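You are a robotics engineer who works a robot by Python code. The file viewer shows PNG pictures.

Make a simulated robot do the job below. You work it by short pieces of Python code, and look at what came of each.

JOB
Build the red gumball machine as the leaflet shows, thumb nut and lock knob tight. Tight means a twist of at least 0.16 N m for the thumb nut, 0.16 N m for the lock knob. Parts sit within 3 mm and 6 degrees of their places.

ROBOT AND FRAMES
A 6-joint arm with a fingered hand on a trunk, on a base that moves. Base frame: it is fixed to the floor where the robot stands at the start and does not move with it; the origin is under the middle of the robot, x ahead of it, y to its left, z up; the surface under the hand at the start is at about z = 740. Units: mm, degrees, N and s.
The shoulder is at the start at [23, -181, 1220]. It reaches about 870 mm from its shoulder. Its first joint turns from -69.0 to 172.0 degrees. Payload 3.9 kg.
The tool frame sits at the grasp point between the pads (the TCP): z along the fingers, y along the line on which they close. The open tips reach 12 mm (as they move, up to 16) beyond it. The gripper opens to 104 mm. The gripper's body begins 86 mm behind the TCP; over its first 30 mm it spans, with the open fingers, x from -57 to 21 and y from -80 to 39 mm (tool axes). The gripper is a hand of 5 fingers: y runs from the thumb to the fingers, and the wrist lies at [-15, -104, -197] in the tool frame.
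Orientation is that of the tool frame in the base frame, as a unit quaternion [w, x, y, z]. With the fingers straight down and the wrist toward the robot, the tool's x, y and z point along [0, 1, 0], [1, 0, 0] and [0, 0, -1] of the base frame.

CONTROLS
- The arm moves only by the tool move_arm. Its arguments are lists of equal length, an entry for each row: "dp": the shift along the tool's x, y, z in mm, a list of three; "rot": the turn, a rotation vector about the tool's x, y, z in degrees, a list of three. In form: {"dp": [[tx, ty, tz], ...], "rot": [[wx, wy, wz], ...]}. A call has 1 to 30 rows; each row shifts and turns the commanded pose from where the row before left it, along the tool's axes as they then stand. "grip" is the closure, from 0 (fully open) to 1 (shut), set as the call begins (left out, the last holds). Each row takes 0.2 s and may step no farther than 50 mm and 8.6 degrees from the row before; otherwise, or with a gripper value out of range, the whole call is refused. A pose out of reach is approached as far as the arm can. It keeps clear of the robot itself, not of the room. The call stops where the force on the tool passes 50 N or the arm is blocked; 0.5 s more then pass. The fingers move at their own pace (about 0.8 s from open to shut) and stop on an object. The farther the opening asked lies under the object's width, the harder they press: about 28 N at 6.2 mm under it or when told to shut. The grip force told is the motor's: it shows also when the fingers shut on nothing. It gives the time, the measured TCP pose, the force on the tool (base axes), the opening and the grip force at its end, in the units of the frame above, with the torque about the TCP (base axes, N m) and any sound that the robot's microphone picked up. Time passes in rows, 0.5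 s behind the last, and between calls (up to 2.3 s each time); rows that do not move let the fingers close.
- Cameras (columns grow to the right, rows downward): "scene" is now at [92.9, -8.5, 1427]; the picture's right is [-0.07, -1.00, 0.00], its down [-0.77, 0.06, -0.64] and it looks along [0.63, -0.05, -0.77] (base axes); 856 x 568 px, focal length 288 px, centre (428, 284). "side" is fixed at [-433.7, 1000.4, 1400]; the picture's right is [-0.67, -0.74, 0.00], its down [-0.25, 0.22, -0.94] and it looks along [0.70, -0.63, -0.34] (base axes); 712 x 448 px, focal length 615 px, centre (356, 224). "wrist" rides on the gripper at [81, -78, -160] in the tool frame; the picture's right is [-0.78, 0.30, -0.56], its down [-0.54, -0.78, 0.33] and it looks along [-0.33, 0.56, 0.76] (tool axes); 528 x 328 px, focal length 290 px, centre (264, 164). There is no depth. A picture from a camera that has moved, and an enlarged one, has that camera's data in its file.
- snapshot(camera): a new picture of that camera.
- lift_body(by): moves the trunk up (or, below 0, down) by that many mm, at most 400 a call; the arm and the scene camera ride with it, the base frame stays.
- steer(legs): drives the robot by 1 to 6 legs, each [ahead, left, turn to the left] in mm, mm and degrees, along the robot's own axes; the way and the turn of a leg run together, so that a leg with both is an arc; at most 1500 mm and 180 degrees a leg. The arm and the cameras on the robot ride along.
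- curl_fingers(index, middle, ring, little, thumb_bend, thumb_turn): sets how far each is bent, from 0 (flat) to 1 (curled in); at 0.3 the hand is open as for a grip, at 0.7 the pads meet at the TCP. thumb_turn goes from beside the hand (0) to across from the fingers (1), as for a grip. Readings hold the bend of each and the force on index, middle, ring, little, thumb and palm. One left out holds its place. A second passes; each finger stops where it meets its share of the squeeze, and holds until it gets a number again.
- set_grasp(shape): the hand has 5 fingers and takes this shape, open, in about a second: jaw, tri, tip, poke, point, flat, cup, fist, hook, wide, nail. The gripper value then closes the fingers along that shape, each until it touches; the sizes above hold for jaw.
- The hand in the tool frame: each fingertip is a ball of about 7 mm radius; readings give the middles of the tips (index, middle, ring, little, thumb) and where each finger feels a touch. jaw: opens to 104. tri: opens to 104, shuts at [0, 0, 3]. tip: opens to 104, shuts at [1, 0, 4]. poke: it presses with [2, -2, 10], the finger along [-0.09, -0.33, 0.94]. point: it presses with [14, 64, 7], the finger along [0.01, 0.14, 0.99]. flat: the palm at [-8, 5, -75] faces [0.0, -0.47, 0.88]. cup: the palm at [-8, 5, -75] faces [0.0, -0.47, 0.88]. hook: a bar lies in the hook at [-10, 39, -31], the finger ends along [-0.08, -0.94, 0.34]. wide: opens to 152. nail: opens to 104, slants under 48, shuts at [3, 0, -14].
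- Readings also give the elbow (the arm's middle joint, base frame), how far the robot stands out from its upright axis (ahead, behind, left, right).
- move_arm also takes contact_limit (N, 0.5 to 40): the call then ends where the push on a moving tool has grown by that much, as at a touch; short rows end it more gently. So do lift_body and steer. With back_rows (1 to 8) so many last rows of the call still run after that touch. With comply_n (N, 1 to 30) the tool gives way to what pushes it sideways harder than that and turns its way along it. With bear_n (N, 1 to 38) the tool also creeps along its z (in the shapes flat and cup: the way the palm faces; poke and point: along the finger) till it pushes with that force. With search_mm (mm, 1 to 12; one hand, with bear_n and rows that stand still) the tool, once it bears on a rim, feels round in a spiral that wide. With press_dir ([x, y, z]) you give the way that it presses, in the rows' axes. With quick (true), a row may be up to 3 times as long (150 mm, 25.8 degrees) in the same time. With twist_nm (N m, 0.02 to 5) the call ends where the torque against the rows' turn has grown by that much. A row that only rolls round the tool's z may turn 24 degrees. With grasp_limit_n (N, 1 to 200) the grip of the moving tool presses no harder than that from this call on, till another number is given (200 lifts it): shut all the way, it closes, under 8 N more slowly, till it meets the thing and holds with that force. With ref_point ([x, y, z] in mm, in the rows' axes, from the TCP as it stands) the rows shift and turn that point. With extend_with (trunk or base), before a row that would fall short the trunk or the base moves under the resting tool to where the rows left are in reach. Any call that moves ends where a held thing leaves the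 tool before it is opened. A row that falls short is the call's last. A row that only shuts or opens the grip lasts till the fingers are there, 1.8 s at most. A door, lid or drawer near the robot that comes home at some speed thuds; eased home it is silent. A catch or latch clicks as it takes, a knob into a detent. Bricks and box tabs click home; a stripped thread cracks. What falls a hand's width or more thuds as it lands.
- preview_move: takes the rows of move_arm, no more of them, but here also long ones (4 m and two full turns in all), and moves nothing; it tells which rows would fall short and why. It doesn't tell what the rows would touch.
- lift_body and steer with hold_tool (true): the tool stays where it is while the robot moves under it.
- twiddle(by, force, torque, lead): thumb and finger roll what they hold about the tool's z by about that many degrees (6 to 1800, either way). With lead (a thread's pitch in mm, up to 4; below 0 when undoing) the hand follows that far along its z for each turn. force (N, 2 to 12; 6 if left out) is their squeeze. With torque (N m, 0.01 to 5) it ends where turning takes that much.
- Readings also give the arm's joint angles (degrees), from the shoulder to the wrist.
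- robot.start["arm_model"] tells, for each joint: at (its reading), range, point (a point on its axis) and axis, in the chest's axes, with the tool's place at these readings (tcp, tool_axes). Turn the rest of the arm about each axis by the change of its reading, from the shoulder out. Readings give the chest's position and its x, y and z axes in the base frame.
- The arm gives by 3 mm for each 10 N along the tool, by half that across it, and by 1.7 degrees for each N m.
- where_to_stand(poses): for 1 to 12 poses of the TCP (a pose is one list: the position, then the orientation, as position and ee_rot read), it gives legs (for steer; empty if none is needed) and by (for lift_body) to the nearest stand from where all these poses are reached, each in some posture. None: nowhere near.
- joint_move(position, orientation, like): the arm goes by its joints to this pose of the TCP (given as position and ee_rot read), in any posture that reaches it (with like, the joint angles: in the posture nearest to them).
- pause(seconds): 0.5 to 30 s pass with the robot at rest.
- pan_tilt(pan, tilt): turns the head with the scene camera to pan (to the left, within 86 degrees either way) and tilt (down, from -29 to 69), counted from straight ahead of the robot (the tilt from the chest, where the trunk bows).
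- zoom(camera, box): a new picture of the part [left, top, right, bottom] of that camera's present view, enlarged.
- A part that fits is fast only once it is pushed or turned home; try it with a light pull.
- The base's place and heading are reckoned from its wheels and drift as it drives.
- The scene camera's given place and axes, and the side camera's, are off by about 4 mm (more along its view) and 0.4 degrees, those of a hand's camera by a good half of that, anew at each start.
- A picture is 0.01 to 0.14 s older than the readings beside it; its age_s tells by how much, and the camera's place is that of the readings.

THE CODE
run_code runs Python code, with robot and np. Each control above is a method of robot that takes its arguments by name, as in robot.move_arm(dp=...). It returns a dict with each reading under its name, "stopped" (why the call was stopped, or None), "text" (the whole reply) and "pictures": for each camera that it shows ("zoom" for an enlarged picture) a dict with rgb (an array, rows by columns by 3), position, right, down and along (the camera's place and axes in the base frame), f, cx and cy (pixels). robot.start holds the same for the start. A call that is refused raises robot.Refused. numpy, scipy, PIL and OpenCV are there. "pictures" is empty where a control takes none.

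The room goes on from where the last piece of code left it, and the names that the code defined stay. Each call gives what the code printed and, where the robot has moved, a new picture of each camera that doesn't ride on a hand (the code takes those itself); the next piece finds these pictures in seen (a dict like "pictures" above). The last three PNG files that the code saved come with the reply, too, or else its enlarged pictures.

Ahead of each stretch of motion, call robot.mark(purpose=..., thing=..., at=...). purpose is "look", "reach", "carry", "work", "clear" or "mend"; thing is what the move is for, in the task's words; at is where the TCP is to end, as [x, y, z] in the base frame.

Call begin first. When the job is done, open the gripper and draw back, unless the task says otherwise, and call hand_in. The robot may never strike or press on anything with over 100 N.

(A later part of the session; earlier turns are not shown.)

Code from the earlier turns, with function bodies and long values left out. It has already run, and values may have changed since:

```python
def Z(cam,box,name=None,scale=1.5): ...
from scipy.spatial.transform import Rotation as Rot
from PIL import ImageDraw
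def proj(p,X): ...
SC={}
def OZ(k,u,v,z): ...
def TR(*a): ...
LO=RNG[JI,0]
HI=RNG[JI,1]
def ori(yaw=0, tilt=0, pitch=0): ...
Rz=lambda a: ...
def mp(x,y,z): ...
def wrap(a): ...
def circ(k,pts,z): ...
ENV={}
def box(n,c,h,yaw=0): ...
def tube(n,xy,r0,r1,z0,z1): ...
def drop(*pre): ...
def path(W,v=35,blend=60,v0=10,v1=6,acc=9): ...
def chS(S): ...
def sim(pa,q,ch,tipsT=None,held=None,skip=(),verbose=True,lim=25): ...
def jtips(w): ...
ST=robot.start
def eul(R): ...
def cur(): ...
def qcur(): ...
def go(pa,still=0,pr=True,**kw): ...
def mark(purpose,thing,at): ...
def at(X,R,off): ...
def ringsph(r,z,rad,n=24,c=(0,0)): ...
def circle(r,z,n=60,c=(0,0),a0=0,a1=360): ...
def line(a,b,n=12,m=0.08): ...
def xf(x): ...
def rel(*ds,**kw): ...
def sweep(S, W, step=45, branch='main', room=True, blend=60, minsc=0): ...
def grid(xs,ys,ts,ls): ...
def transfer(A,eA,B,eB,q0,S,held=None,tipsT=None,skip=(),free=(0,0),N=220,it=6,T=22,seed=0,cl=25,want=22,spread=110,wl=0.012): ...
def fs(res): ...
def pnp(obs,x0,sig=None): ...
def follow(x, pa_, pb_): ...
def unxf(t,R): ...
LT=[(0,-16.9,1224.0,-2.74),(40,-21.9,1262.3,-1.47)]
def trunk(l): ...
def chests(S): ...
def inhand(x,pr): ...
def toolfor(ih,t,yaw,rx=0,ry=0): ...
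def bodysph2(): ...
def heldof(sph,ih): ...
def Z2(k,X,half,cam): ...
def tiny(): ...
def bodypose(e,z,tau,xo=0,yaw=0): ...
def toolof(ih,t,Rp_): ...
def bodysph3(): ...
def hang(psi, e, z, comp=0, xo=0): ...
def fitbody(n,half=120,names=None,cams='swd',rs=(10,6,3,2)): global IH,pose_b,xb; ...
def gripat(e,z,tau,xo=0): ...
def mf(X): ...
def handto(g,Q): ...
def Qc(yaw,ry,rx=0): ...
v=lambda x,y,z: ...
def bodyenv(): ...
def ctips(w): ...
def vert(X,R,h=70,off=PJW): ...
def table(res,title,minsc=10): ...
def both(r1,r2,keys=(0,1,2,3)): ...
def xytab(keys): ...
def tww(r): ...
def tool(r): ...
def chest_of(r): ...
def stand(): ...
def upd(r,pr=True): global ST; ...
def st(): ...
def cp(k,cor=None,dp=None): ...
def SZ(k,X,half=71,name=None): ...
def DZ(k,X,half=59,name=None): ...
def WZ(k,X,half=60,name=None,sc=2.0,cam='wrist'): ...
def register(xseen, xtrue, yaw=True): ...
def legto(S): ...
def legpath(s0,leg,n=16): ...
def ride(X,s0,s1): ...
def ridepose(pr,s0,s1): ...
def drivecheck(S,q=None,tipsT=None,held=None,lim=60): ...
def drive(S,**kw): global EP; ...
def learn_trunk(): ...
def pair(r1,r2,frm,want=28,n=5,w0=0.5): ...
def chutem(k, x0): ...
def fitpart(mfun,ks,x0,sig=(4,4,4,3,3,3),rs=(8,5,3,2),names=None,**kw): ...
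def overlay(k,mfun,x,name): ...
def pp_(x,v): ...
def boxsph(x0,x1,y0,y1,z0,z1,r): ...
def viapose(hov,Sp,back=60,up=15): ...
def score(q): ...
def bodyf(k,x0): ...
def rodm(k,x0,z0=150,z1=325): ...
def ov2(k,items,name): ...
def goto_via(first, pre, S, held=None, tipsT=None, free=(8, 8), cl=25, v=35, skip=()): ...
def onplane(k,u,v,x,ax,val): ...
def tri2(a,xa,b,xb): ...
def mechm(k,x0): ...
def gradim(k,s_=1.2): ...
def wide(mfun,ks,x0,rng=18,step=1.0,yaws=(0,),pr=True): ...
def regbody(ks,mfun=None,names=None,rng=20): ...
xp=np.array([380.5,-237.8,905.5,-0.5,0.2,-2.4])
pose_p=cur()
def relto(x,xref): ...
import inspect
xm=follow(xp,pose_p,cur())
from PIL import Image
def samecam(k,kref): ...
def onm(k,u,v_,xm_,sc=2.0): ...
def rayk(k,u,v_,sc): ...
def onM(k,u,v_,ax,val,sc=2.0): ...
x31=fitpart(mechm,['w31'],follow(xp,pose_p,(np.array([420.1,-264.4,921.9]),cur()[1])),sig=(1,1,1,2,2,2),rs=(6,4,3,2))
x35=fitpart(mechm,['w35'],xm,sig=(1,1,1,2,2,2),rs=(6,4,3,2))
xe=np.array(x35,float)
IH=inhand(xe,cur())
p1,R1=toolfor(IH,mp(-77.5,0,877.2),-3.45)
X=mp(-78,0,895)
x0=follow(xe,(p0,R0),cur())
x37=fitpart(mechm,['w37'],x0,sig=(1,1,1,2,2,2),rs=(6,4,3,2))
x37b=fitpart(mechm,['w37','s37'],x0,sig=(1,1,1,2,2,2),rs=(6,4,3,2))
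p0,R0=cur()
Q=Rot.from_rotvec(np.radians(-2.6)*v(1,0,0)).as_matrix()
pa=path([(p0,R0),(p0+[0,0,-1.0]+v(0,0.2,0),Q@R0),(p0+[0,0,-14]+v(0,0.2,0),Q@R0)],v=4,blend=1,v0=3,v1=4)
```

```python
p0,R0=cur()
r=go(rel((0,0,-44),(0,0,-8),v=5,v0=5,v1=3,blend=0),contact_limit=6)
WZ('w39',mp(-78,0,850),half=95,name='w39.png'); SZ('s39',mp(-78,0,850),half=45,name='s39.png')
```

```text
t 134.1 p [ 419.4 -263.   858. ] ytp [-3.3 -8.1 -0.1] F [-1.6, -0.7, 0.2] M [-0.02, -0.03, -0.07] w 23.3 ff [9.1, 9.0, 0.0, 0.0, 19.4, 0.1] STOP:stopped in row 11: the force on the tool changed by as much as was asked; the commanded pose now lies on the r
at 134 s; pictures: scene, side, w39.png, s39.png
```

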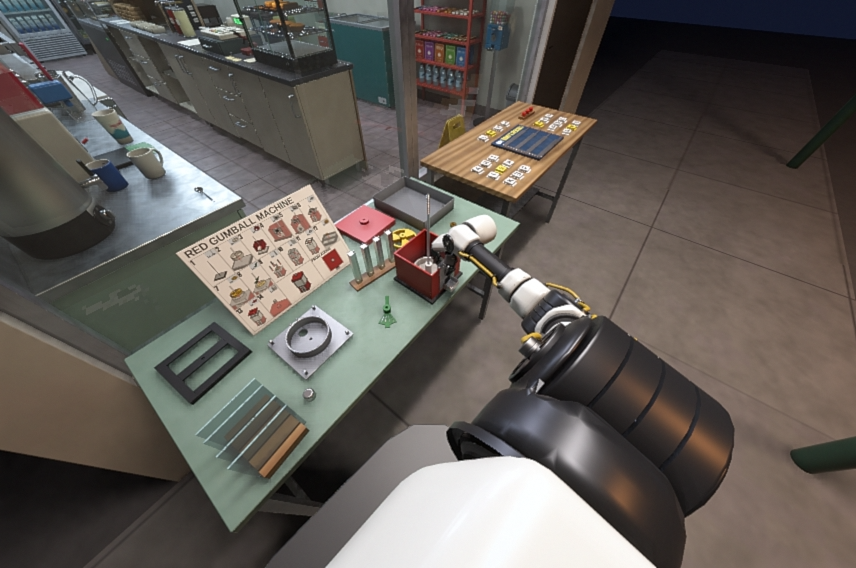

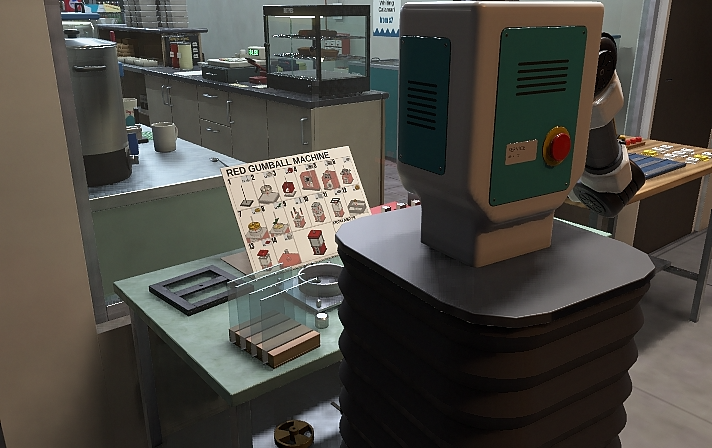

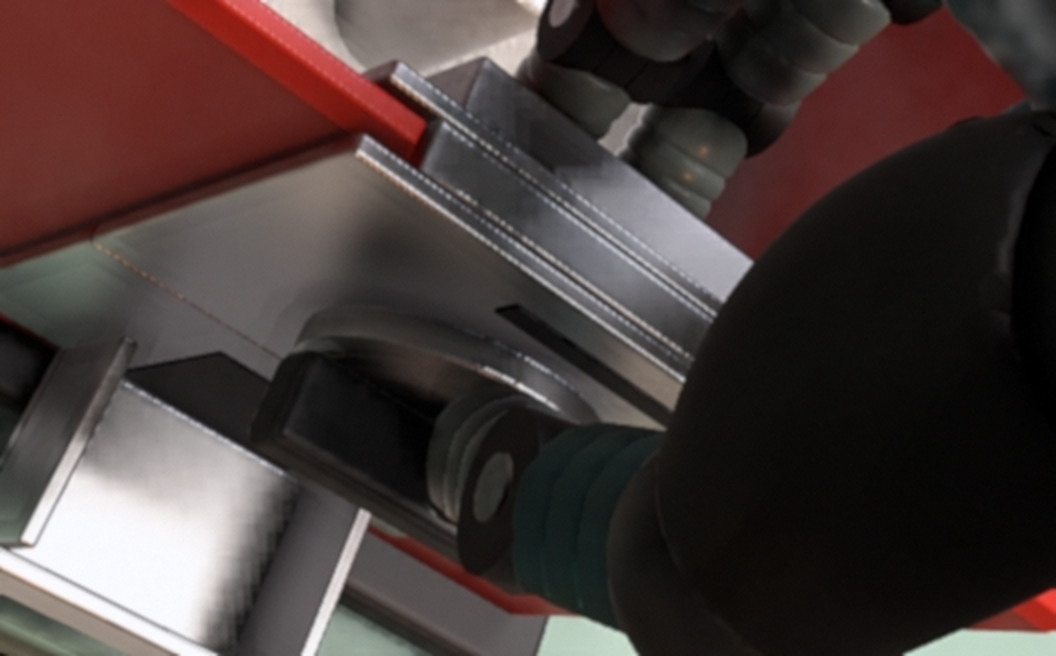

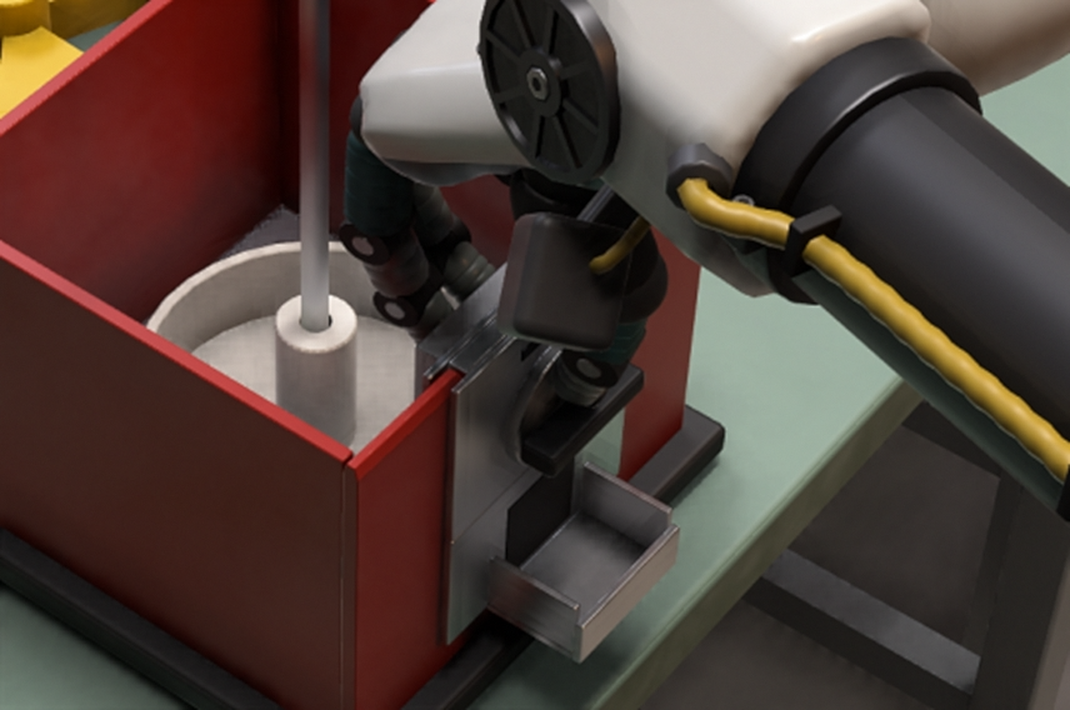

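```python
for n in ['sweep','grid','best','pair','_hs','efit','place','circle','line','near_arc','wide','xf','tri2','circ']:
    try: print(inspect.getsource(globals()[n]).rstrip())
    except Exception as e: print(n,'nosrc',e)
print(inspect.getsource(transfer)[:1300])
print(list(ENV.keys())); print(LO,HI,qcur(),stand(),ST['trunk travel left (down, up)'])
```

```text
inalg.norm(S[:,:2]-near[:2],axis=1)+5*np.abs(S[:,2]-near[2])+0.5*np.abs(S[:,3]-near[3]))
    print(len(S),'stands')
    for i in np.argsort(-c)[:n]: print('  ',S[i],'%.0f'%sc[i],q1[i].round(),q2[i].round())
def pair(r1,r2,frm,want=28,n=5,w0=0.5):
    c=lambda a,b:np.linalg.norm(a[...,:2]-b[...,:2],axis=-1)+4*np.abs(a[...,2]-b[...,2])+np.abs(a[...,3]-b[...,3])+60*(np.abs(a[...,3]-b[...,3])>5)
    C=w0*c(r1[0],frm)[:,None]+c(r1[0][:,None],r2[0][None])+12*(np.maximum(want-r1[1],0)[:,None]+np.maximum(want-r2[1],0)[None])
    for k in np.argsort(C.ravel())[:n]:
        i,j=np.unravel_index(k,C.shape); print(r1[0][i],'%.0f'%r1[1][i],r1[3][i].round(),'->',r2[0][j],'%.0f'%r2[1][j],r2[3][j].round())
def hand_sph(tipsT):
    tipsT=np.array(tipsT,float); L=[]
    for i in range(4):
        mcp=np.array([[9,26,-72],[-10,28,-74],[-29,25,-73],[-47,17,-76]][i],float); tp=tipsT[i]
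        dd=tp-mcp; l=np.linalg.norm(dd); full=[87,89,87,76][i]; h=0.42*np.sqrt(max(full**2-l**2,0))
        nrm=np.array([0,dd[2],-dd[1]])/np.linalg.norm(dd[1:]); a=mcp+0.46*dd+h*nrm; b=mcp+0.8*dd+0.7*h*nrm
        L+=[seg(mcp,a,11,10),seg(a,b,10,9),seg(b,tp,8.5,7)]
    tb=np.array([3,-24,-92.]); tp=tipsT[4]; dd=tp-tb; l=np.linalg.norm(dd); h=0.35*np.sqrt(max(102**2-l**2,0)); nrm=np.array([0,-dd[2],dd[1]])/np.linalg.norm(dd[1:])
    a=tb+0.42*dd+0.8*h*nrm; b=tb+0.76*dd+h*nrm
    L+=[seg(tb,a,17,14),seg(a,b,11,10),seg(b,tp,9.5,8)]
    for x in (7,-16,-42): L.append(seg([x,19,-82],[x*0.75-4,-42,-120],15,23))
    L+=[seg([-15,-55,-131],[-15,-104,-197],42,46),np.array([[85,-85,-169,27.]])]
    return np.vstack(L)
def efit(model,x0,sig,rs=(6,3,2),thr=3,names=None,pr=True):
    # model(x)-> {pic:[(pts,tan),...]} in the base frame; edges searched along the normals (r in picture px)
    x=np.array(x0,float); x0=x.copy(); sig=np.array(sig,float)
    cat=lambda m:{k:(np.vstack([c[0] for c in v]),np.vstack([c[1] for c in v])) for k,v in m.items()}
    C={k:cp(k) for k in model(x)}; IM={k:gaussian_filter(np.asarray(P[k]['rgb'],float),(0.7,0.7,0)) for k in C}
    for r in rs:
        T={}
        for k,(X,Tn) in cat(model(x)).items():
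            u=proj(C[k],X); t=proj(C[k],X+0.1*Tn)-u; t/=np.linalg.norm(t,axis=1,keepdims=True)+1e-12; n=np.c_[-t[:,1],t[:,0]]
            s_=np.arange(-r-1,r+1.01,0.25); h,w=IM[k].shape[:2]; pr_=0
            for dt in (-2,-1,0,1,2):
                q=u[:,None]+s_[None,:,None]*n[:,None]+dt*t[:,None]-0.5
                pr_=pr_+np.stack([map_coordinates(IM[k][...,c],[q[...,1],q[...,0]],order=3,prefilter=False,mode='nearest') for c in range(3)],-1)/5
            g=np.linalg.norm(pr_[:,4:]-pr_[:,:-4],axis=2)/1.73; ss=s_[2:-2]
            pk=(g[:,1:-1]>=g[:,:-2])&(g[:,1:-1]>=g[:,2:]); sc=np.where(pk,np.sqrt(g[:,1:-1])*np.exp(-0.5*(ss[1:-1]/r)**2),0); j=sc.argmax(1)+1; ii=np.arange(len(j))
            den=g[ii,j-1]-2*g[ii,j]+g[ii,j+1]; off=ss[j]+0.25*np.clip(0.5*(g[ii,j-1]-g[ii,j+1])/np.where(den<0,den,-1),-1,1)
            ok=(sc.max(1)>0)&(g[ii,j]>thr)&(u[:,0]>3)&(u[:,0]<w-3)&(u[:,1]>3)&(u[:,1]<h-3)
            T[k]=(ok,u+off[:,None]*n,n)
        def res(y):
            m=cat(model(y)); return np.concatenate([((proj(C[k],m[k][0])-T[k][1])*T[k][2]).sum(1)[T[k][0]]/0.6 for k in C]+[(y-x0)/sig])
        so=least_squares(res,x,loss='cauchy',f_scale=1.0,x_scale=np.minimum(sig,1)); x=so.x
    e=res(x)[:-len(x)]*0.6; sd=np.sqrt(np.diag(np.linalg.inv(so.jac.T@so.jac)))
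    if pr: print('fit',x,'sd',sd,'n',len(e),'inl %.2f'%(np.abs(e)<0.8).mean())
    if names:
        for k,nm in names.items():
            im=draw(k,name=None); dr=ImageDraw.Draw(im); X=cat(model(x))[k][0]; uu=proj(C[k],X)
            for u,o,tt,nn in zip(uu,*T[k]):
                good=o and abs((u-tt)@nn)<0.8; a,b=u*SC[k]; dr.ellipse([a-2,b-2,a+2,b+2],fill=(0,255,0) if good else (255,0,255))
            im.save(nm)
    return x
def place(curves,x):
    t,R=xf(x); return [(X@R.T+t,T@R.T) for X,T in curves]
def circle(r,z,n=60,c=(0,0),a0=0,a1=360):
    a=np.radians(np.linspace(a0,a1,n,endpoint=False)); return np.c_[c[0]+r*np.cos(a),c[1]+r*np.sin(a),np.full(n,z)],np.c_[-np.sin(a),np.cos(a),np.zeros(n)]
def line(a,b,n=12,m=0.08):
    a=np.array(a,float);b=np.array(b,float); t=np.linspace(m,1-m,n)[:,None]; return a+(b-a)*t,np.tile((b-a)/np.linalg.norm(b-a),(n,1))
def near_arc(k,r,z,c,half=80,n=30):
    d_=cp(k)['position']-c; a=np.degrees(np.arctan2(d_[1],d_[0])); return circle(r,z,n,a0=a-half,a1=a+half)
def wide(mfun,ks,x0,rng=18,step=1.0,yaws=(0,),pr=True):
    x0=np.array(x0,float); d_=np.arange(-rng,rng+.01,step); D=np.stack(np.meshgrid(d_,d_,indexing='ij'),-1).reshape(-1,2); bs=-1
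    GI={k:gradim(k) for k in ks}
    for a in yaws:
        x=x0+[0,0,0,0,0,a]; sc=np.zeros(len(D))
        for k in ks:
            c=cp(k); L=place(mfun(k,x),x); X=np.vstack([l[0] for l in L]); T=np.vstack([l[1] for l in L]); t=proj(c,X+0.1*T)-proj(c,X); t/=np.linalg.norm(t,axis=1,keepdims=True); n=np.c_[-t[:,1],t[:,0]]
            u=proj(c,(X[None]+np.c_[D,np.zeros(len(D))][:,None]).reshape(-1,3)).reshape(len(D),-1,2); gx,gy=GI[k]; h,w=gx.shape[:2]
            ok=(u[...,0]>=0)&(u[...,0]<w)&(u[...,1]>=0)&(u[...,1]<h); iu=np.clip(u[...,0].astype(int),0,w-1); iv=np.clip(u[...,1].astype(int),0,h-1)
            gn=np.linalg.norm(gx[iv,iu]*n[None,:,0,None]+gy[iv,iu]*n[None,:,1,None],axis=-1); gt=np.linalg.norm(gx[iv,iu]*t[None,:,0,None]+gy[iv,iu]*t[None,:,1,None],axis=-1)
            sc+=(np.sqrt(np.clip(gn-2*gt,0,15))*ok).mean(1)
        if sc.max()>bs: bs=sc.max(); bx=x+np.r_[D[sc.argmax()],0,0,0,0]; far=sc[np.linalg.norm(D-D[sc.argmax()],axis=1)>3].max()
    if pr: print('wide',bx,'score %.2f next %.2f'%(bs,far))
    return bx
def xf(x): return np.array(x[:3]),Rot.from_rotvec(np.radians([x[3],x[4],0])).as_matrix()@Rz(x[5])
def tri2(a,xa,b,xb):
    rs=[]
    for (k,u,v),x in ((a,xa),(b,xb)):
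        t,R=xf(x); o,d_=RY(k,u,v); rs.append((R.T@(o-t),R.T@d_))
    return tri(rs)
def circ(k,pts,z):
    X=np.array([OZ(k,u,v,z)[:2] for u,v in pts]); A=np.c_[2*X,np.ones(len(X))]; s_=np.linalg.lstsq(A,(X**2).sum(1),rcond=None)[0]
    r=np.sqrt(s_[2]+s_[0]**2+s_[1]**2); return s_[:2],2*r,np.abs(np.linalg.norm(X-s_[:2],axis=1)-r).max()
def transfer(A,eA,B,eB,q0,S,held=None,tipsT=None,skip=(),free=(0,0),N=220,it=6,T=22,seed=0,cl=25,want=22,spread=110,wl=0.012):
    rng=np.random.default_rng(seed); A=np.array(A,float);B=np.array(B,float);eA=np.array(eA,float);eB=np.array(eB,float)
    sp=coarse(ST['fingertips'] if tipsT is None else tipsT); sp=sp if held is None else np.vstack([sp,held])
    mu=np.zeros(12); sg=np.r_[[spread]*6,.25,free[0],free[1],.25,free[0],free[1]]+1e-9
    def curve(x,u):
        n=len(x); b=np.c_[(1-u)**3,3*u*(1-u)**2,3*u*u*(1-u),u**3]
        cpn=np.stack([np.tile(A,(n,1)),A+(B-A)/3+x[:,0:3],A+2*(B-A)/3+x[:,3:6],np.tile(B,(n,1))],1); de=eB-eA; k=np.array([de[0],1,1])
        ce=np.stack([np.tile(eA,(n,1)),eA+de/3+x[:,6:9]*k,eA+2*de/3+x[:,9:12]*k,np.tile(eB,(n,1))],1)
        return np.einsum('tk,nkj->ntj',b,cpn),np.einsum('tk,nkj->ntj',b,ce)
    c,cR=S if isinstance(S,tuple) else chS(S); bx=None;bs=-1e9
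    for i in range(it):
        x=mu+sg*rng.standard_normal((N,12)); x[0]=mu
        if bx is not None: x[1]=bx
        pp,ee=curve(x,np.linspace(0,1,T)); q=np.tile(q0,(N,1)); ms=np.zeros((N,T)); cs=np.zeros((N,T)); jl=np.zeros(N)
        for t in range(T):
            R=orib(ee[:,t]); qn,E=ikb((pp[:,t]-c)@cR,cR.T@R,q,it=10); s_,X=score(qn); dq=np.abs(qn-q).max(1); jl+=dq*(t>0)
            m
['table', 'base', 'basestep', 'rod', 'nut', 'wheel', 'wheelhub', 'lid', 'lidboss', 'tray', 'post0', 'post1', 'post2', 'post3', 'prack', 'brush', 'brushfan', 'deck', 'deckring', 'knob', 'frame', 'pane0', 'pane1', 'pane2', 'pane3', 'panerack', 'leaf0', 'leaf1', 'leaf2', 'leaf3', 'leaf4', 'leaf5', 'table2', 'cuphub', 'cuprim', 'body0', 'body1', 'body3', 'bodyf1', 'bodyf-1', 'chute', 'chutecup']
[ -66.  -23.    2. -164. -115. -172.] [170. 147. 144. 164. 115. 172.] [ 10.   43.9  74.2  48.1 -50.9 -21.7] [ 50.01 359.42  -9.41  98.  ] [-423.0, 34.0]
at 134 s; pictures: none, as the robot has not moved
```

```python
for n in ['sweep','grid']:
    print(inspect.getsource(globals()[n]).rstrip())
SZ('s40',[633,147.6,765],half=42,name='s40.png')
DZ('d40',[633,147.6,765],half=50,name='d40.png')
Z('scene',[205,225,325,305],'leaf.png',1.6)
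```

```text
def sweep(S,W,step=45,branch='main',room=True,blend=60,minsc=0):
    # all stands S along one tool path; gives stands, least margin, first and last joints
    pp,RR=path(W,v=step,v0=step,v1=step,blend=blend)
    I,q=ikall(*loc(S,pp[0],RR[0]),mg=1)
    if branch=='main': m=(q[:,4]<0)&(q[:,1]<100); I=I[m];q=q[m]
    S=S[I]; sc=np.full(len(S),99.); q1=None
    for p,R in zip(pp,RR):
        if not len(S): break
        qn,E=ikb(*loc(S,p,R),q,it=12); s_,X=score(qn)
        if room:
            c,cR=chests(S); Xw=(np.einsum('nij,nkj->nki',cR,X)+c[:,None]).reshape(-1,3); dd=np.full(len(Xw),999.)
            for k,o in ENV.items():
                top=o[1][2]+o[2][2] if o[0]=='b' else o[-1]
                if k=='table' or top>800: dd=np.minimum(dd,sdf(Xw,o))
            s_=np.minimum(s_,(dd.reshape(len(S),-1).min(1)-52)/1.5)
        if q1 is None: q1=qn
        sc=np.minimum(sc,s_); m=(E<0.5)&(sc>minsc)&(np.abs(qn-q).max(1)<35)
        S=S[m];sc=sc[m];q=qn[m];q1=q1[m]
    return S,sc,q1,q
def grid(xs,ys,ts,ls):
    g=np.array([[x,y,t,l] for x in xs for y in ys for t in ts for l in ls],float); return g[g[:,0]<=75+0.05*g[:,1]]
at 134 s; pictures: s40.png, d40.png, leaf.png
```

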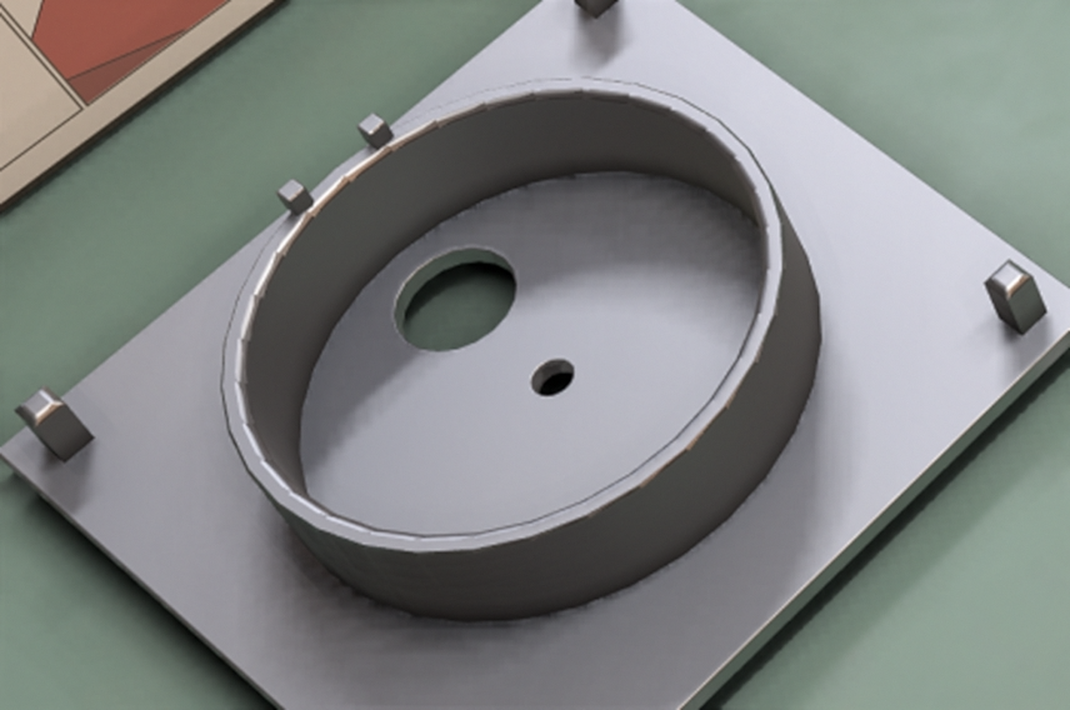

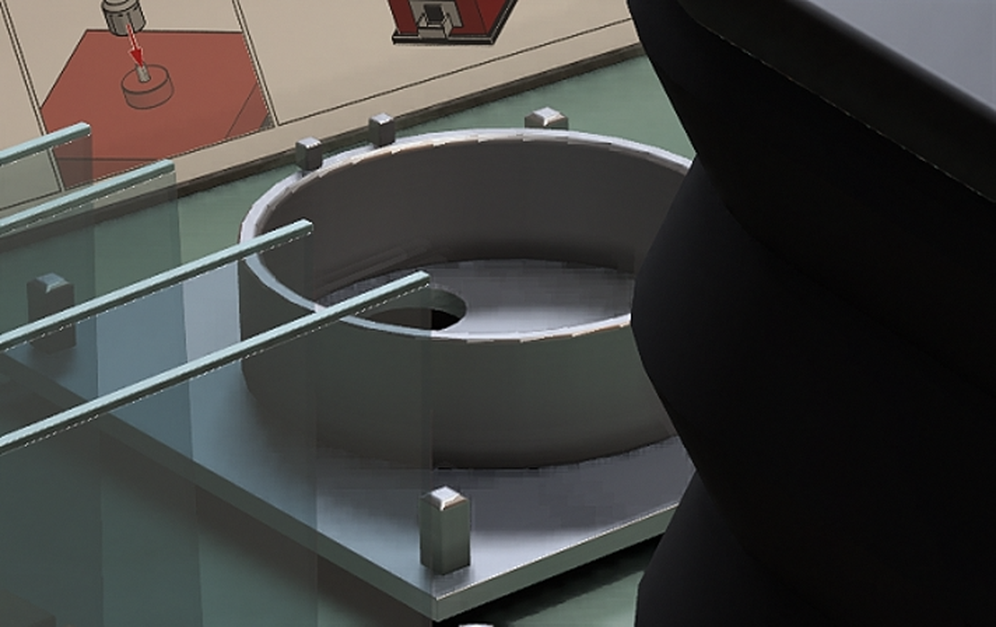

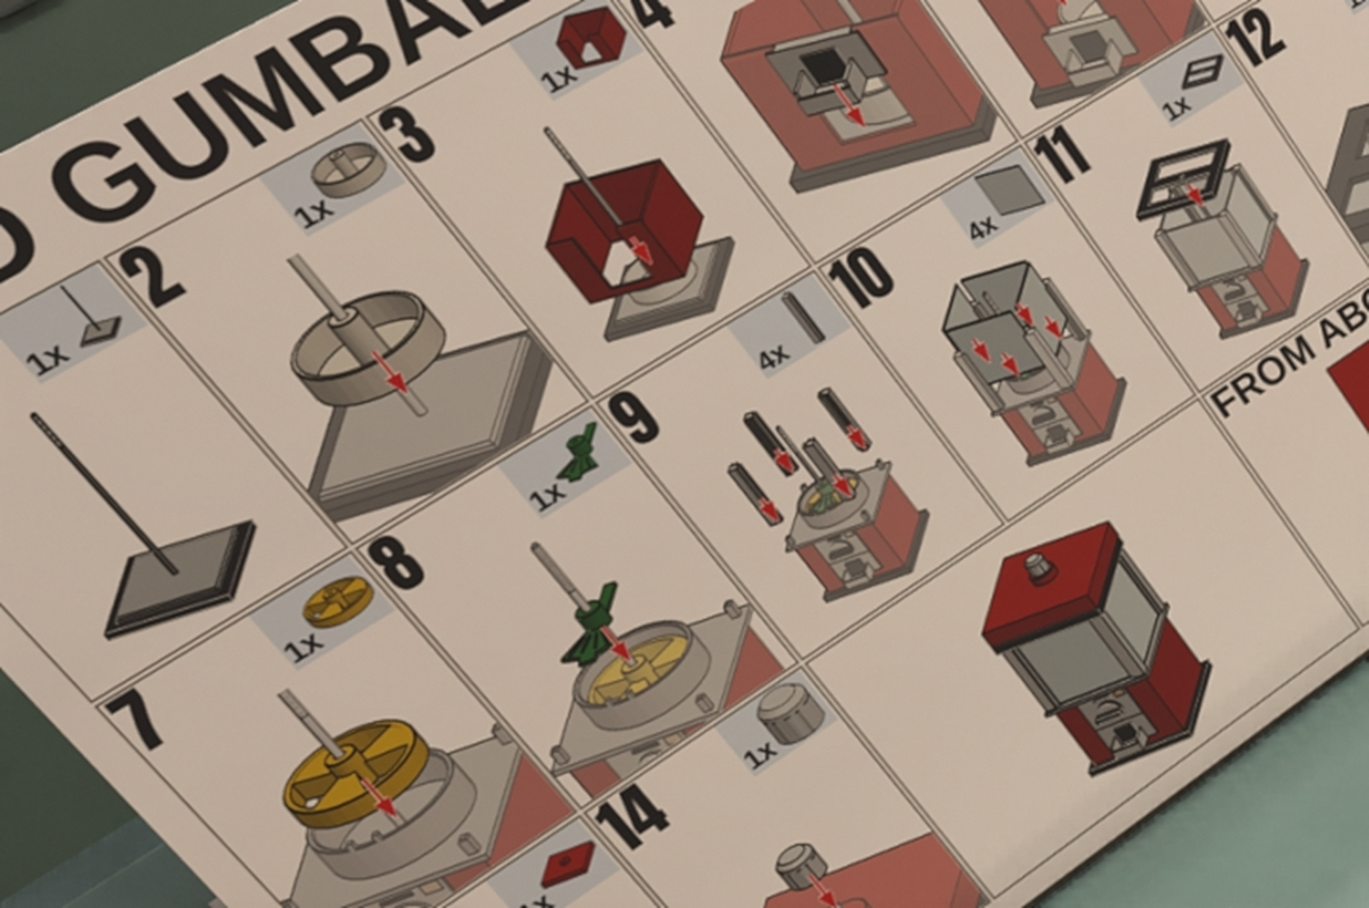

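```python
print(SC['s40'],SC['d40'])
print('hole',OZ('s40',552.5,377,752), circ('s40',[(531,382),(537,367),(553,359),(570,363),(574,373),(566,389),(548,396),(535,392)],752))
print('bighole',circ('s40',[(392,310),(410,272),(440,252),(475,247),(505,258),(517,285),(505,318),(475,343),(440,351),(405,340)],752))
print('ring bottom out',circ('s40',[(820,330),(812,400),(770,485),(700,553),(600,603),(490,620),(400,605),(340,575)],752))
for z in (783,786,789): print('ring top out',z,circ('s40',[(221,380),(228,420),(255,475),(310,528),(420,552),(520,542),(600,510),(690,447),(755,360),(783,260),(770,180),(720,115),(650,85),(560,77)],z))
print('lugs',TR(('s40',293,188),('d40',309,141)),TR(('s40',374,122),('d40',382,117)))
print('peg',TR(('s40',42,400),('d40',50,276)))
print('edges',OZ('s40',0,455,752),OZ('s40',275,708,752),OZ('s40',683,708,752),OZ('s40',1068,318,752),OZ('s40',675,0,752),OZ('s40',548,0,752))
```

```text
1.25 1.4
hole [634.11 146.57 752.  ] (array([634.09, 146.62]), np.float64(10.107485588464357), np.float64(0.1450215287943406))
bighole (array([670.6 , 146.08]), np.float64(29.30146649000448), np.float64(0.24972161067970688))
ring bottom out (array([630.7 , 146.96]), np.float64(121.94934682016041), np.float64(0.9251899150206953))
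ring top out 783 (array([636.31, 145.76]), np.float64(126.62288090655059), np.float64(0.7058636502173954))
ring top out 786 (array([634.1 , 146.36]), np.float64(126.11176606826776), np.float64(0.703014422787902))
ring top out 789 (array([631.89, 146.96]), np.float64(125.6006512299772), np.float64(0.700165195362267))
lugs (array([694.65, 156.92, 793.69]), array([0.4, 0.4])) (array([694.25, 134.09, 793.72]), array([0.5, 0.5]))
peg (array([713.44, 223.1 , 770.76]), array([0.6, 0.6]))
edges [723.73 235.59 752.  ] [618.44 237.94 752.  ] [543.86 184.94 752.  ] [545.29  63.79 752.  ] [695.45  55.67 752.  ] [722.2   74.65 752.  ]
at 134 s; pictures: none, as the robot has not moved
```

```python
def deckm(k,x0,top=True):
    t,R=xf(x0); c=R.T@(cp(k)['position']-t); a=np.degrees(np.arctan2(c[1],c[0])); L=[]
    for i in range(4):
        Q=Rz(90*i); n=Q@[1,0,0]
        if c@n>90: L.append(line(Q@[90,-90,-5],Q@[90,90,-5],14)); L.append(line(Q@[90,-90,0],Q@[90,90,0],14))
        else: L.append(line(Q@[90,-90,0],Q@[90,90,0],14))
    L.append(circle(62.9,34,40,a0=a-110,a1=a+110))
    if top:
        L.append(circle(5.05,0,14)); L.append(circle(14.65,0,20,c=(36.5,0)))
    return L
XD=fitpart(deckm,['s40'],np.array([634.1,146.5,752,0,0,-0.8]),(3,3,.3,.01,.01,2),rs=(4,3,2),names={'s40':'o1.png'})
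def wtips(w):
    a=np.array([[6,84,-13],[-11,85,-12],[-28,85,-16],[-43,76,-35],[0,-84,-14]],float); b=jtips(104); t=np.clip((w-104)/48,0,1)
    return b+(a-b)*t
import time
t0=time.time()
gA=grid(np.arange(-100,101,25),np.arange(100,501,40),np.arange(-30,91,10),[0,40,98,130])
gB=grid(np.arange(-100,101,25),np.arange(-200,501,40),np.arange(-70,41,10),[0,40,98,130])
print(len(gA),len(gB))
OFFD=np.array([0,0,-4.])
RES={}
for tilt in (26,):
  for yp in (40,60,75,90,105,120,-60,-80,-100,-120,160,180,-160):
    R=ori(yp,tilt,0); r1=sweep(gA,vert([634,146.5,774],R,110,OFFD))
    yq=wrap(yp+177.3); R2=ori(yq,tilt,0)
    r2=sweep(gB,vert([492.8,-269.9,902],R2,235,OFFD)) if len(r1[0]) else r1
    RES[tilt,yp]=(r1,r2)
    print(tilt,yp,len(r1[0]),r1[1].max().round() if len(r1[0]) else None,'->',round(yq),len(r2[0]),r2[1].max().round() if len(r2[0]) else None,round(time.time()-t0))
```

```text
fit [635.82 146.08 749.94  -0.     0.    -0.73] sd [0.21 0.06 0.3  0.01 0.01 0.05] n 124 inl 0.69
4628 6672
26 40 560 46.0 -> -143 178 15.0 2
26 60 316 40.0 -> -123 595 24.0 3
26 75 187 44.0 -> -108 782 30.0 5
26 90 112 32.0 -> -93 833 35.0 7
26 105 58 26.0 -> -78 860 38.0 8
26 120 39 20.0 -> -63 901 40.0 10
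26 -60 1125 35.0 -> 117 13 10.0 11
26 -80 377 11.0 -> 97 58 18.0 13
26 -100 2 2.0 -> 77 157 28.0 15
26 -120 1 0.0 -> 57 312 31.0 16
26 160 9 11.0 -> -23 964 41.0 18
26 180 26 15.0 -> -3 965 39.0 20
26 -160 45 15.0 -> 17 889 36.0 22
at 134 s; pictures: o1.png
```

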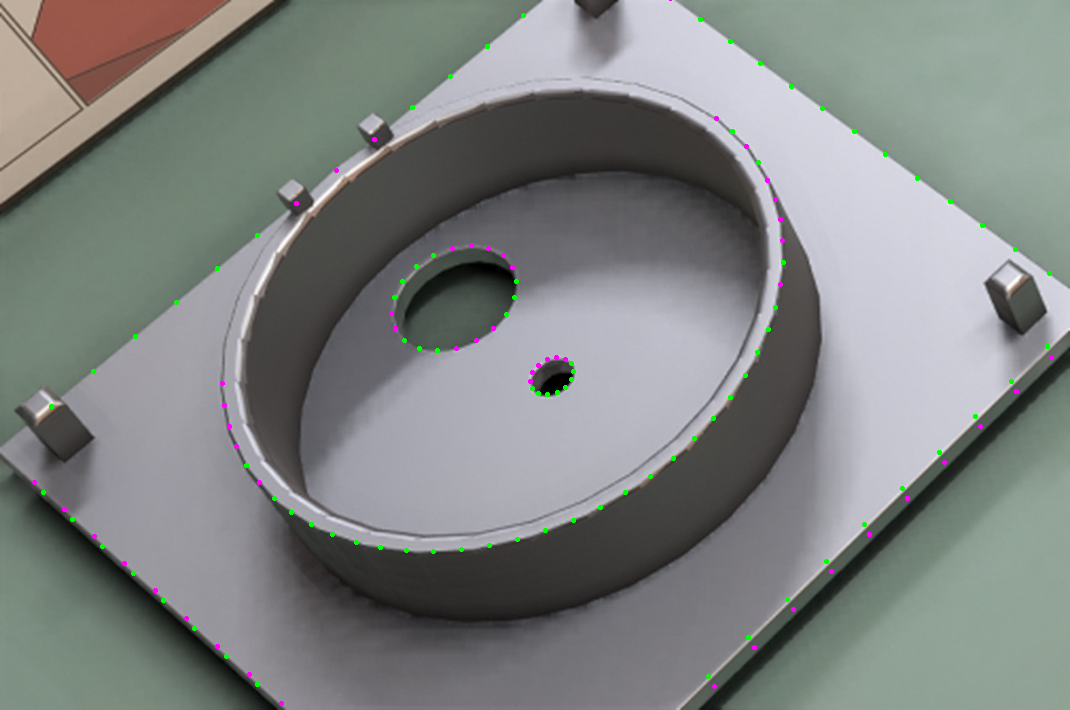

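```python
gA=grid(np.arange(-50,101,25),np.arange(200,501,40),np.arange(10,91,7.5),[40,98,130])
gB=grid(np.arange(-50,101,25),np.arange(100,501,40),np.arange(-60,21,7.5),[40,98,130])
for tilt in (27,):
  for yp in (60,68,76,84):
    R=ori(yp,tilt,0); r1=sweep(gA,vert([634,146.5,774],R,130,OFFD))
    yq=wrap(yp+177.3); R2=ori(yq,tilt,0)
    r2=sweep(gB,vert([492.8,-269.9,902],R2,235,OFFD))
    RES[tilt,yp]=(r1,r2); print(yp,yq); pair(r1,r2,stand(),want=22,n=4)
```

```text
60 -122.69999999999999
[ 75. 400.  25.  40.] 27 [ 27.  42.  40.  81. -87. -62.] -> [-25. 460.  15.  40.] 21 [ 24.  53.  37.   2. -67. 120.]
[ 75. 400.  25.  40.] 27 [ 27.  42.  40.  81. -87. -62.] -> [ 50.  500.    7.5  40. ] 22 [ 20.  53.  45.   5. -67. 118.]
[ 75. 360.  25.  40.] 29 [ 22.  40.  52.  82. -85. -54.] -> [-25. 460.  15.  40.] 21 [ 24.  53.  37.   2. -67. 120.]
[ 75. 400.  25.  40.] 27 [ 27.  42.  40.  81. -87. -62.] -> [  0.  460.    7.5  40. ] 21 [ 31.  46.  39.  -6. -68. 117.]
68 -114.69999999999999
[ 75. 360.  25.  40.] 20 [ 31.  37.  39.  75. -92. -65.] -> [  0.  460.    7.5  40. ] 23 [ 24.  49.  47.   1. -66. 112.]
[ 75.  400.   32.5  40. ] 21 [ 21.  49.  38.  89. -90. -69.] -> [  0.  460.    7.5  40. ] 23 [ 24.  49.  47.   1. -66. 112.]
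[ 75. 360.  25.  40.] 20 [ 31.  37.  39.  75. -92. -65.] -> [-50. 420.  15.  40.] 20 [ 17.  53.  50.   6. -69. 119.]
[ 75. 360.  25.  40.] 20 [ 31.  37.  39.  75. -92. -65.] -> [-50.  420.    7.5  40. ] 23 [ 36.  41.  38. -10. -65. 112.]
76 -106.69999999999999
[ 75.  360.   32.5  40. ] 21 [ 25.  44.  40.  82. -94. -70.] -> [-25.  420.    7.5  40. ] 21 [ 19.  48.  56.   3. -66. 109.]
[ 75.  360.   32.5  40. ] 21 [ 25.  44.  40.  82. -94. -70.] -> [  0.  460.    7.5  40. ] 25 [ 17.  52.  53.   8. -61. 108.]
[ 75.  360.   32.5  40. ] 21 [ 25.  44.  40.  82. -94. -70.] -> [  0.  420.    7.5  40. ] 19 [  9.  52.  65.   8. -69. 114.]
[ 75.  360.   32.5  40. ] 21 [ 25.  44.  40.  82. -94. -70.] -> [ 50. 460.   0.  40.] 23 [ 17.  47.  61.   5. -65. 105.]
84 -98.69999999999999
[ 75. 320.  40.  40.] 19 [ 13.  50.  50.  92. -92. -69.] -> [-25.  380.    7.5  40. ] 21 [  9.  50.  70.   8. -68. 110.]
[ 50. 280.  40.  40.] 21 [ 26.  44.  39.  81. -94. -71.] -> [-25.  380.    7.5  40. ] 21 [  9.  50.  70.   8. -68. 110.]
[ 75.  280.   47.5  98. ] 19 [ 19.  46.  31.  89. -86. -80.] -> [-25.  340.    7.5  98. ] 22 [ 12.  41.  66.  -2. -65. 112.]
[ 75. 280.  40.  40.] 25 [ 13.  47.  56.  90. -90. -63.] -> [-25.  380.    7.5  40. ] 21 [  9.  50.  70.   8. -68. 110.]
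at 134 s; pictures: none, as the robot has not moved
```

```python
g1=grid(np.arange(-25,106,15),np.arange(280,601,25),np.arange(-10,41,4),[0,40,70,98])
print(len(g1))
def single(r1,r2,n=4):
    d1={tuple(s_):(a,q) for s_,a,q in zip(r1[0],r1[1],r1[3])}; L=[(min(a,d1[tuple(s_)][0]),s_,d1[tuple(s_)][0],a,d1[tuple(s_)][1],q) for s_,a,q in zip(r2[0],r2[1],r2[3]) if tuple(s_) in d1]
    L.sort(key=lambda x:-x[0])
    for l in L[:n]: print('  ',l[1],'%.0f %.0f'%(l[2],l[3]),l[4].round(),l[5].round())
for tilt in (27,):
  for yp in (35,45,55,65,75):
    R=ori(yp,tilt,0); r1=sweep(g1,vert([634,146.5,774],R,130,OFFD),minsc=8)
    yq=wrap(yp+177.3); R2=ori(yq,tilt,0)
    r2=sweep(r1[0],vert([492.8,-269.9,902],R2,235,OFFD))
    print(yp,yq); single(r1,r2)
```

```text
5824
35 -147.7
   [ 95. 530.  10.   0.] 26 17 [ 34.  41.  38.  77. -84. -53.] [ 31.  56.  29.  -1. -77. 129.]
   [ 95. 505.   2.   0.] 19 15 [ 44.  29.  32.  65. -84. -54.] [ 40.  45.  32. -13. -81. 128.]
   [ 65. 505.  14.   0.] 23 13 [ 34.  42.  35.  78. -81. -52.] [ 23.  59.  36.   6. -82. 133.]
   [ 80. 505.  10.   0.] 27 12 [ 34.  39.  40.  75. -82. -50.] [ 26.  55.  38.   1. -84. 132.]
45 -137.7
   [ 95. 480.   6.   0.] 15 6 [ 43.  31.  32.  66. -89. -59.] [  9.  58.  63.  12. -88. 133.]
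   [ 95. 455.   2.   0.] 13 3 [ 44.  25.  34.  61. -89. -57.] [ 16.  49.  65.   1. -92. 129.]
   [ 80. 455.   6.   0.] 15 2 [ 45.  28.  30.  63. -87. -58.] [ 11.  55.  66.   8. -92. 133.]
   [ 95. 430.  -2.   0.] 12 1 [ 47.  18.  33.  56. -88. -56.] [ 22.  41.  67.  -8. -95. 125.]
55 -127.69999999999999
65 -117.69999999999999
75 -107.69999999999999
at 134 s; pictures: none, as the robot has not moved
```

```python
g1=grid(np.arange(20,111,10),np.arange(440,661,20),np.arange(-10,31,3),[-40,0,30])
print(len(g1))
for tilt,pit in ((30,0),(30,-4)):
  for yp in (15,25,32,39):
    R=ori(yp,tilt,pit); r1=sweep(g1,vert([634,146.5,774],R,130,OFFD),minsc=8)
    yq=wrap(yp+177.3); R2=ori(yq,tilt,pit)
    r2=sweep(r1[0],vert([492.8,-269.9,902],R2,232,OFFD))
    print(tilt,pit,yp,yq); single(r1,r2,2)
```

```text
4410
30 0 15 -167.7
   [100. 500.  11. -40.] 13 9 [  0.  54.  80.  91. -58. -13.] [ 38.  55.  26.  -9. -93. 143.]
   [ 90. 480.   5. -40.] 40 8 [ 14.  39.  77.  75. -69. -12.] [ 50.  45.  21. -21. -92. 143.]
30 0 25 -157.7
   [100. 500.  -1. -40.] 22 15 [ 30.  31.  59.  70. -84. -31.] [ 48.  41.  28. -22. -87. 134.]
   [100. 520.   8. -40.] 35 15 [ 17.  46.  64.  86. -77. -29.] [ 35.  54.  32.  -7. -87. 135.]
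30 0 32 -150.7
   [ 80. 520.   8. -40.] 23 18 [ 33.  40.  45.  77. -86. -43.] [ 34.  54.  35.  -6. -84. 131.]
   [ 90. 520.   5. -40.] 20 18 [ 34.  37.  46.  75. -87. -42.] [ 36.  51.  35. -10. -84. 130.]
30 0 39 -143.7
   [100. 540.   8. -40.] 16 18 [ 42.  40.  29.  72. -92. -57.] [ 17.  61.  46.   8. -82. 130.]
   [100. 520.   5. -40.] 14 14 [ 40.  36.  38.  71. -92. -51.] [ 20.  57.  52.   4. -86. 129.]
30 -4 15 -167.7
   [100. 500.   8. -40.] 33 10 [ 10.  46.  77.  80. -69. -10.] [ 40.  52.  30.  -8. -93. 143.]
   [ 70. 480.  11. -40.] 35 9 [ 12.  46.  74.  79. -68.  -9.] [ 41.  53.  28.  -8. -94. 145.]
30 -4 25 -157.7
   [100. 520.   5. -40.] 25 15 [ 25.  40.  60.  75. -83. -28.] [ 39.  51.  32.  -8. -86. 135.]
   [ 70. 500.   8. -40.] 25 14 [ 28.  39.  56.  74. -82. -28.] [ 39.  52.  32.  -8. -88. 137.]
30 -4 32 -150.7
   [100. 540.   8. -40.] 20 19 [ 31.  42.  47.  76. -88. -41.] [ 28.  58.  38.   4. -82. 131.]
   [100. 540.  11.   0.] 19 18 [ 37.  42.  31.  75. -85. -51.] [ 25.  59.  32.   7. -77. 134.]
30 -4 39 -143.7
   [ 90. 520.   8. -40.] 13 13 [ 41.  38.  35.  68. -93. -50.] [ 11.  63.  55.  17. -85. 135.]
   [100. 540.   8. -40.] 13 18 [ 44.  39.  28.  67. -93. -55.] [ 14.  63.  49.  16. -81. 132.]
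at 134 s; pictures: none, as the robot has not moved
```

```python
S6=np.array([95,530,10,0.])
p_=robot.start['pictures']['scene']; im=Image.fromarray(np.array(p_['rgb'])).resize((1284,852)); dr=ImageDraw.Draw(im)
c_={k:np.array(p_[k],float) if k in('position','right','down','along') else p_[k] for k in ('position','right','down','along','f','cx','cy')}
for z in (0,400):
    u=proj(c_,circle(330,z,40,c=S6[:2])[0])*1.5; dr.line([tuple(a) for a in u]+[tuple(u[0])],fill=(0,255,0))
im.save('a.png')
print(ST['stands out'])
DECKS=np.vstack([boxsph(-90,90,-90,90,-12,4,8)[::3],ringsph(122,0,10,4)@np.diag([1,1,1,1])])
DECKS=np.vstack([[[a,b,-4,9] for a in np.linspace(-82,82,7) for b in np.linspace(-82,82,7)],ringsph(58,26,9,12)])
TIL=28; YP=35
Rp=ori(YP,TIL,0); pg=at([634,146.5,774],Rp,OFFD)
IHd=inhand(np.array([634,146.5,752,0,0,-0.75]),(pg,Rp)); HD=heldof(DECKS,IHd)
ph,Rh=toolfor(IHd,[492.8,-269.9,1106],176.55); print(ph,eul(Rh))
r1=sweep(S6[None],[(pg+[0,0,130],Rp),(pg,Rp),(pg+[0,0,70],Rp)]); print(fs(r1))
drop('deck'); 
W=transfer(pg+[0,0,70],[YP,TIL,0],ph,[YP-182.7,TIL,0],r1[3][0],S6,held=HD,tipsT=wtips(126),cl=25,spread=90,want=20)
o=sim(path(W),r1[3][0],chS(S6),wtips(126),HD)
print(np.array([w[0] for w in W]).round())
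```

```text
[525.0, 297.0, 288.0, 599.0]
[ 493.8  -271.49 1124.47] [-147.7   28.     0. ]
26 [ 25.  53.  67.  90. -89. -29.] [ 26.  48.  58.  85. -87. -38.]
transfer: margin 17 clear 18 len 1213 end [ 52.  64.  42. -12. -98. 110.]
rows 34 err 0.0 dq 8 |q6| 57 self 162 marg [78. 71. 40. 75. 17. 62.] end [ 52.  64.  42. -12. -98. 110.] {'arm': {}, 'hand': {}, 'held': {'rod': 9.0}}
[[ 633.  148.  840.]
 [ 658.  124.  888.]
 [ 679.   95.  932.]
 [ 695.   62.  973.]
 [ 705.   27. 1010.]
 [ 710.  -10. 1044.]
 [ 708.  -48. 1073.]
 [ 700.  -86. 1097.]
 [ 685. -124. 1117.]
 [ 663. -160. 1131.]
 [ 633. -193. 1139.]
 [ 595. -224. 1141.]
 [ 549. -250. 1136.]
 [ 494. -271. 1124.]]
at 134 s; pictures: a.png
```

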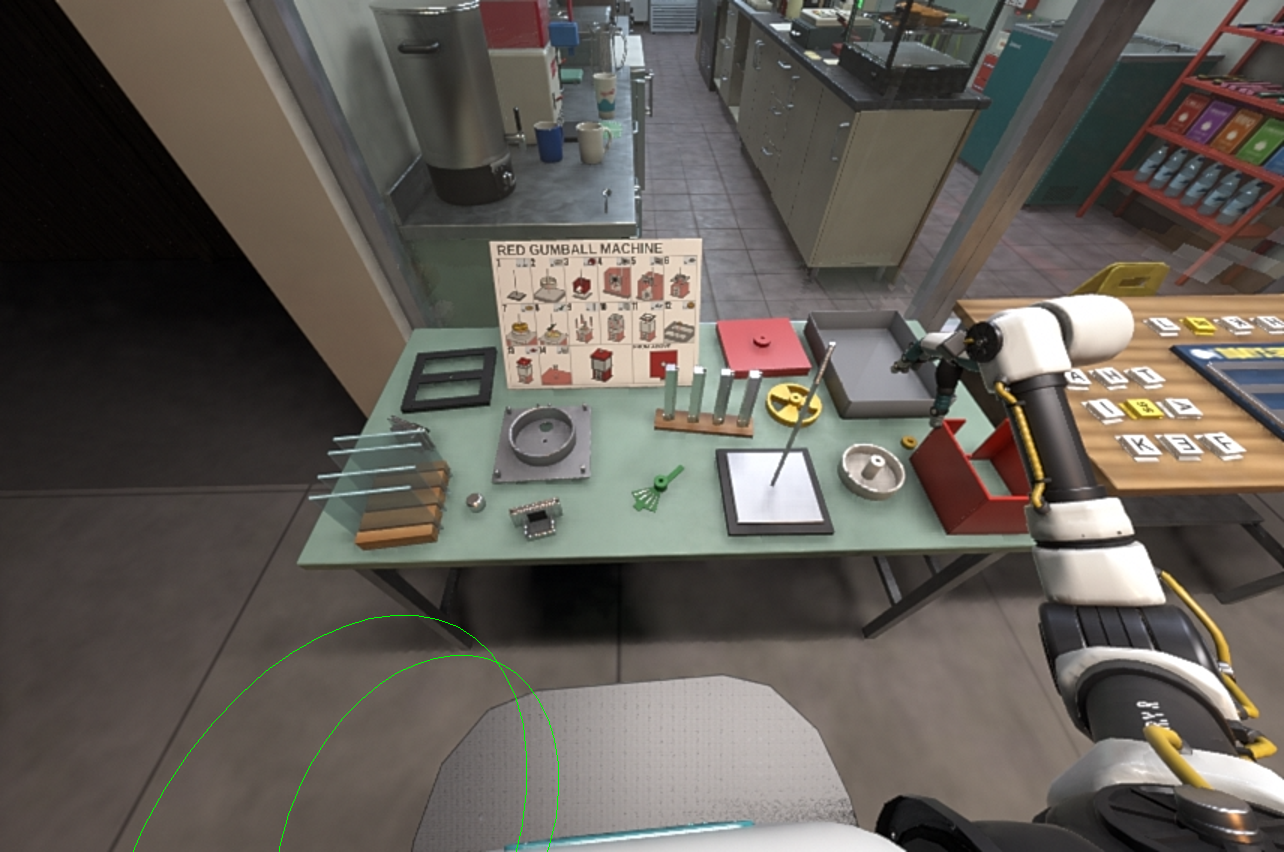

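```python
def r0(u,v_):
    d_=c_['right']*(u/1.5-c_['cx'])/c_['f']+c_['down']*(v_/1.5-c_['cy'])/c_['f']+c_['along']; return c_['position'],d_
o,d_=r0(630,683); zt=(o+d_*(284-o[0])/d_[0])[2]; print('top z',zt)
pts=[(420,808),(441,765),(488,710),(540,690),(723,676),(770,688),(820,728),(852,810)]
PL=np.array([(lambda o,d_:o+d_*(zt-o[2])/d_[2])(*r0(*p_)) for p_ in pts]); print(PL.round(), np.hypot(PL[:,0],PL[:,1]).round())
print('table corner',(lambda o,d_:o+d_*(740-o[2])/d_[2])(*r0(300,565)),(lambda o,d_:o+d_*(740-o[2])/d_[2])(*r0(1020,547)), 'leg foot',(lambda o,d_:o+d_*(0-o[2])/d_[2])(*r0(470,645)))
print(robot.start['stands out'] if 'stands out' in robot.start else '', LT)
```

```text
top z 196.05628201466266
[[  85.  465.  196.]
 [ 155.  437.  196.]
 [ 253.  348.  196.]
 [ 285.  227.  196.]
 [ 282. -228.  196.]
 [ 248. -338.  196.]
 [ 160. -434.  196.]
 [  14. -454.  196.]] [473. 464. 430. 364. 363. 420. 463. 454.]
table corner [405.55 525.76 740.  ] [ 350.   -664.81  740.  ] leg foot [449.3  483.73   0.  ]
[609.0, 284.0, 284.0, 530.0] [(0, -16.9, 1224.0, -2.74), (40, -21.9, 1262.3, -1.47), (np.float64(99.0), np.float64(-29.4), np.float64(1323.4), np.float64(0.22345410655962233))]
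at 134 s; pictures: none, as the robot has not moved
```

```python
g1=grid(np.arange(60,91,5),np.arange(490,561,10),np.arange(3,16,1.5),[0])
for yp in (30,33,36):
    R=ori(yp,28,0); r1=sweep(g1,vert([634,146.5,774],R,110,OFFD),minsc=8)
    R2=ori(yp-182.7,28,0); r2=sweep(r1[0],vert([492.8,-269.9,902],R2,228,OFFD))
    print(yp); single(r1,r2,3)
```

```text
30
   [ 90.  510.    7.5   0. ] 30 15 [ 30.  38.  47.  76. -80. -43.] [ 38.  50.  27. -10. -81. 133.]
   [ 85.  520.   13.5   0. ] 35 14 [ 22.  46.  49.  86. -77. -43.] [ 30.  58.  27.   1. -80. 134.]
   [ 90. 520.  12.   0.] 37 14 [ 23.  45.  50.  85. -78. -42.] [ 30.  56.  28.  -1. -80. 134.]
33
   [ 90.  510.    4.5   0. ] 21 16 [ 42.  33.  33.  69. -83. -52.] [ 40.  47.  28. -13. -80. 130.]
   [ 85.  520.   10.5   0. ] 26 16 [ 34.  41.  38.  78. -82. -50.] [ 32.  55.  29.  -3. -79. 132.]
   [ 90. 520.   9.   0.] 27 16 [ 34.  39.  39.  76. -83. -50.] [ 33.  53.  30.  -5. -79. 131.]
36
   [ 90. 530.  12.   0.] 16 16 [ 39.  42.  28.  76. -85. -58.] [ 22.  59.  35.   6. -78. 131.]
   [ 90. 520.   9.   0.] 15 15 [ 42.  38.  27.  72. -85. -58.] [ 27.  55.  37.   1. -80. 131.]
   [ 85. 520.  12.   0.] 20 14 [ 37.  42.  32.  77. -84. -55.] [ 19.  59.  39.   8. -81. 133.]
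at 134 s; pictures: none, as the robot has not moved
```

```python
S6=np.array([88,520,9.5,0.]); TIL=28; YP=33
box('deck',[634,146.5,746],[90,90,6],-0.7); tube('deckring',[634,146.5],58,63,752,794)
box('mech',mp(-79,0,845),[21,42,30],-3.45)
Rp=ori(YP,TIL,0); pg=at([634,146.5,774],Rp,OFFD)
pre=(pg+[-10,-10,110+98],Rp)
p0,R0=cur()
first=[(p0+[0,0,45],R0),(p0+v(-15,5,85),R0)]
pa=goto_via(first,pre,S6,tipsT=ctips(50),skip=('mech','body'))
print(pa[0].round())
```

```text
via [ 432.33 -175.28  978.47] [14.09 28.    0.  ]
transfer: margin 27 clear 20 len 229 end [ 31.  49.  63.  85. -88. -31.]
rows 12 err 0.0 dq 9 |q6| 51 self 136 marg [ 67.  67.  52.  78.  27. 141.] end [ 31.  49.  63.  85. -88. -31.] {'arm': {}, 'hand': {'rod': 15.5}}
leg [ 38.3 161.3  18.9] base to table 43 {'rod': 16.5}
[[ 419. -263.  858.]
 [ 419. -263.  868.]
 [ 419. -263.  887.]
 [ 415. -261.  915.]
 [ 405. -255.  944.]
 [ 404. -239.  952.]
 [ 405. -210.  960.]
 [ 410. -187.  966.]
 [ 416. -177.  970.]
 [ 422. -174.  974.]
 [ 427. -174.  976.]
 [ 431. -175.  978.]
 [ 432. -175.  978.]]
at 134 s; pictures: none, as the robot has not moved
```

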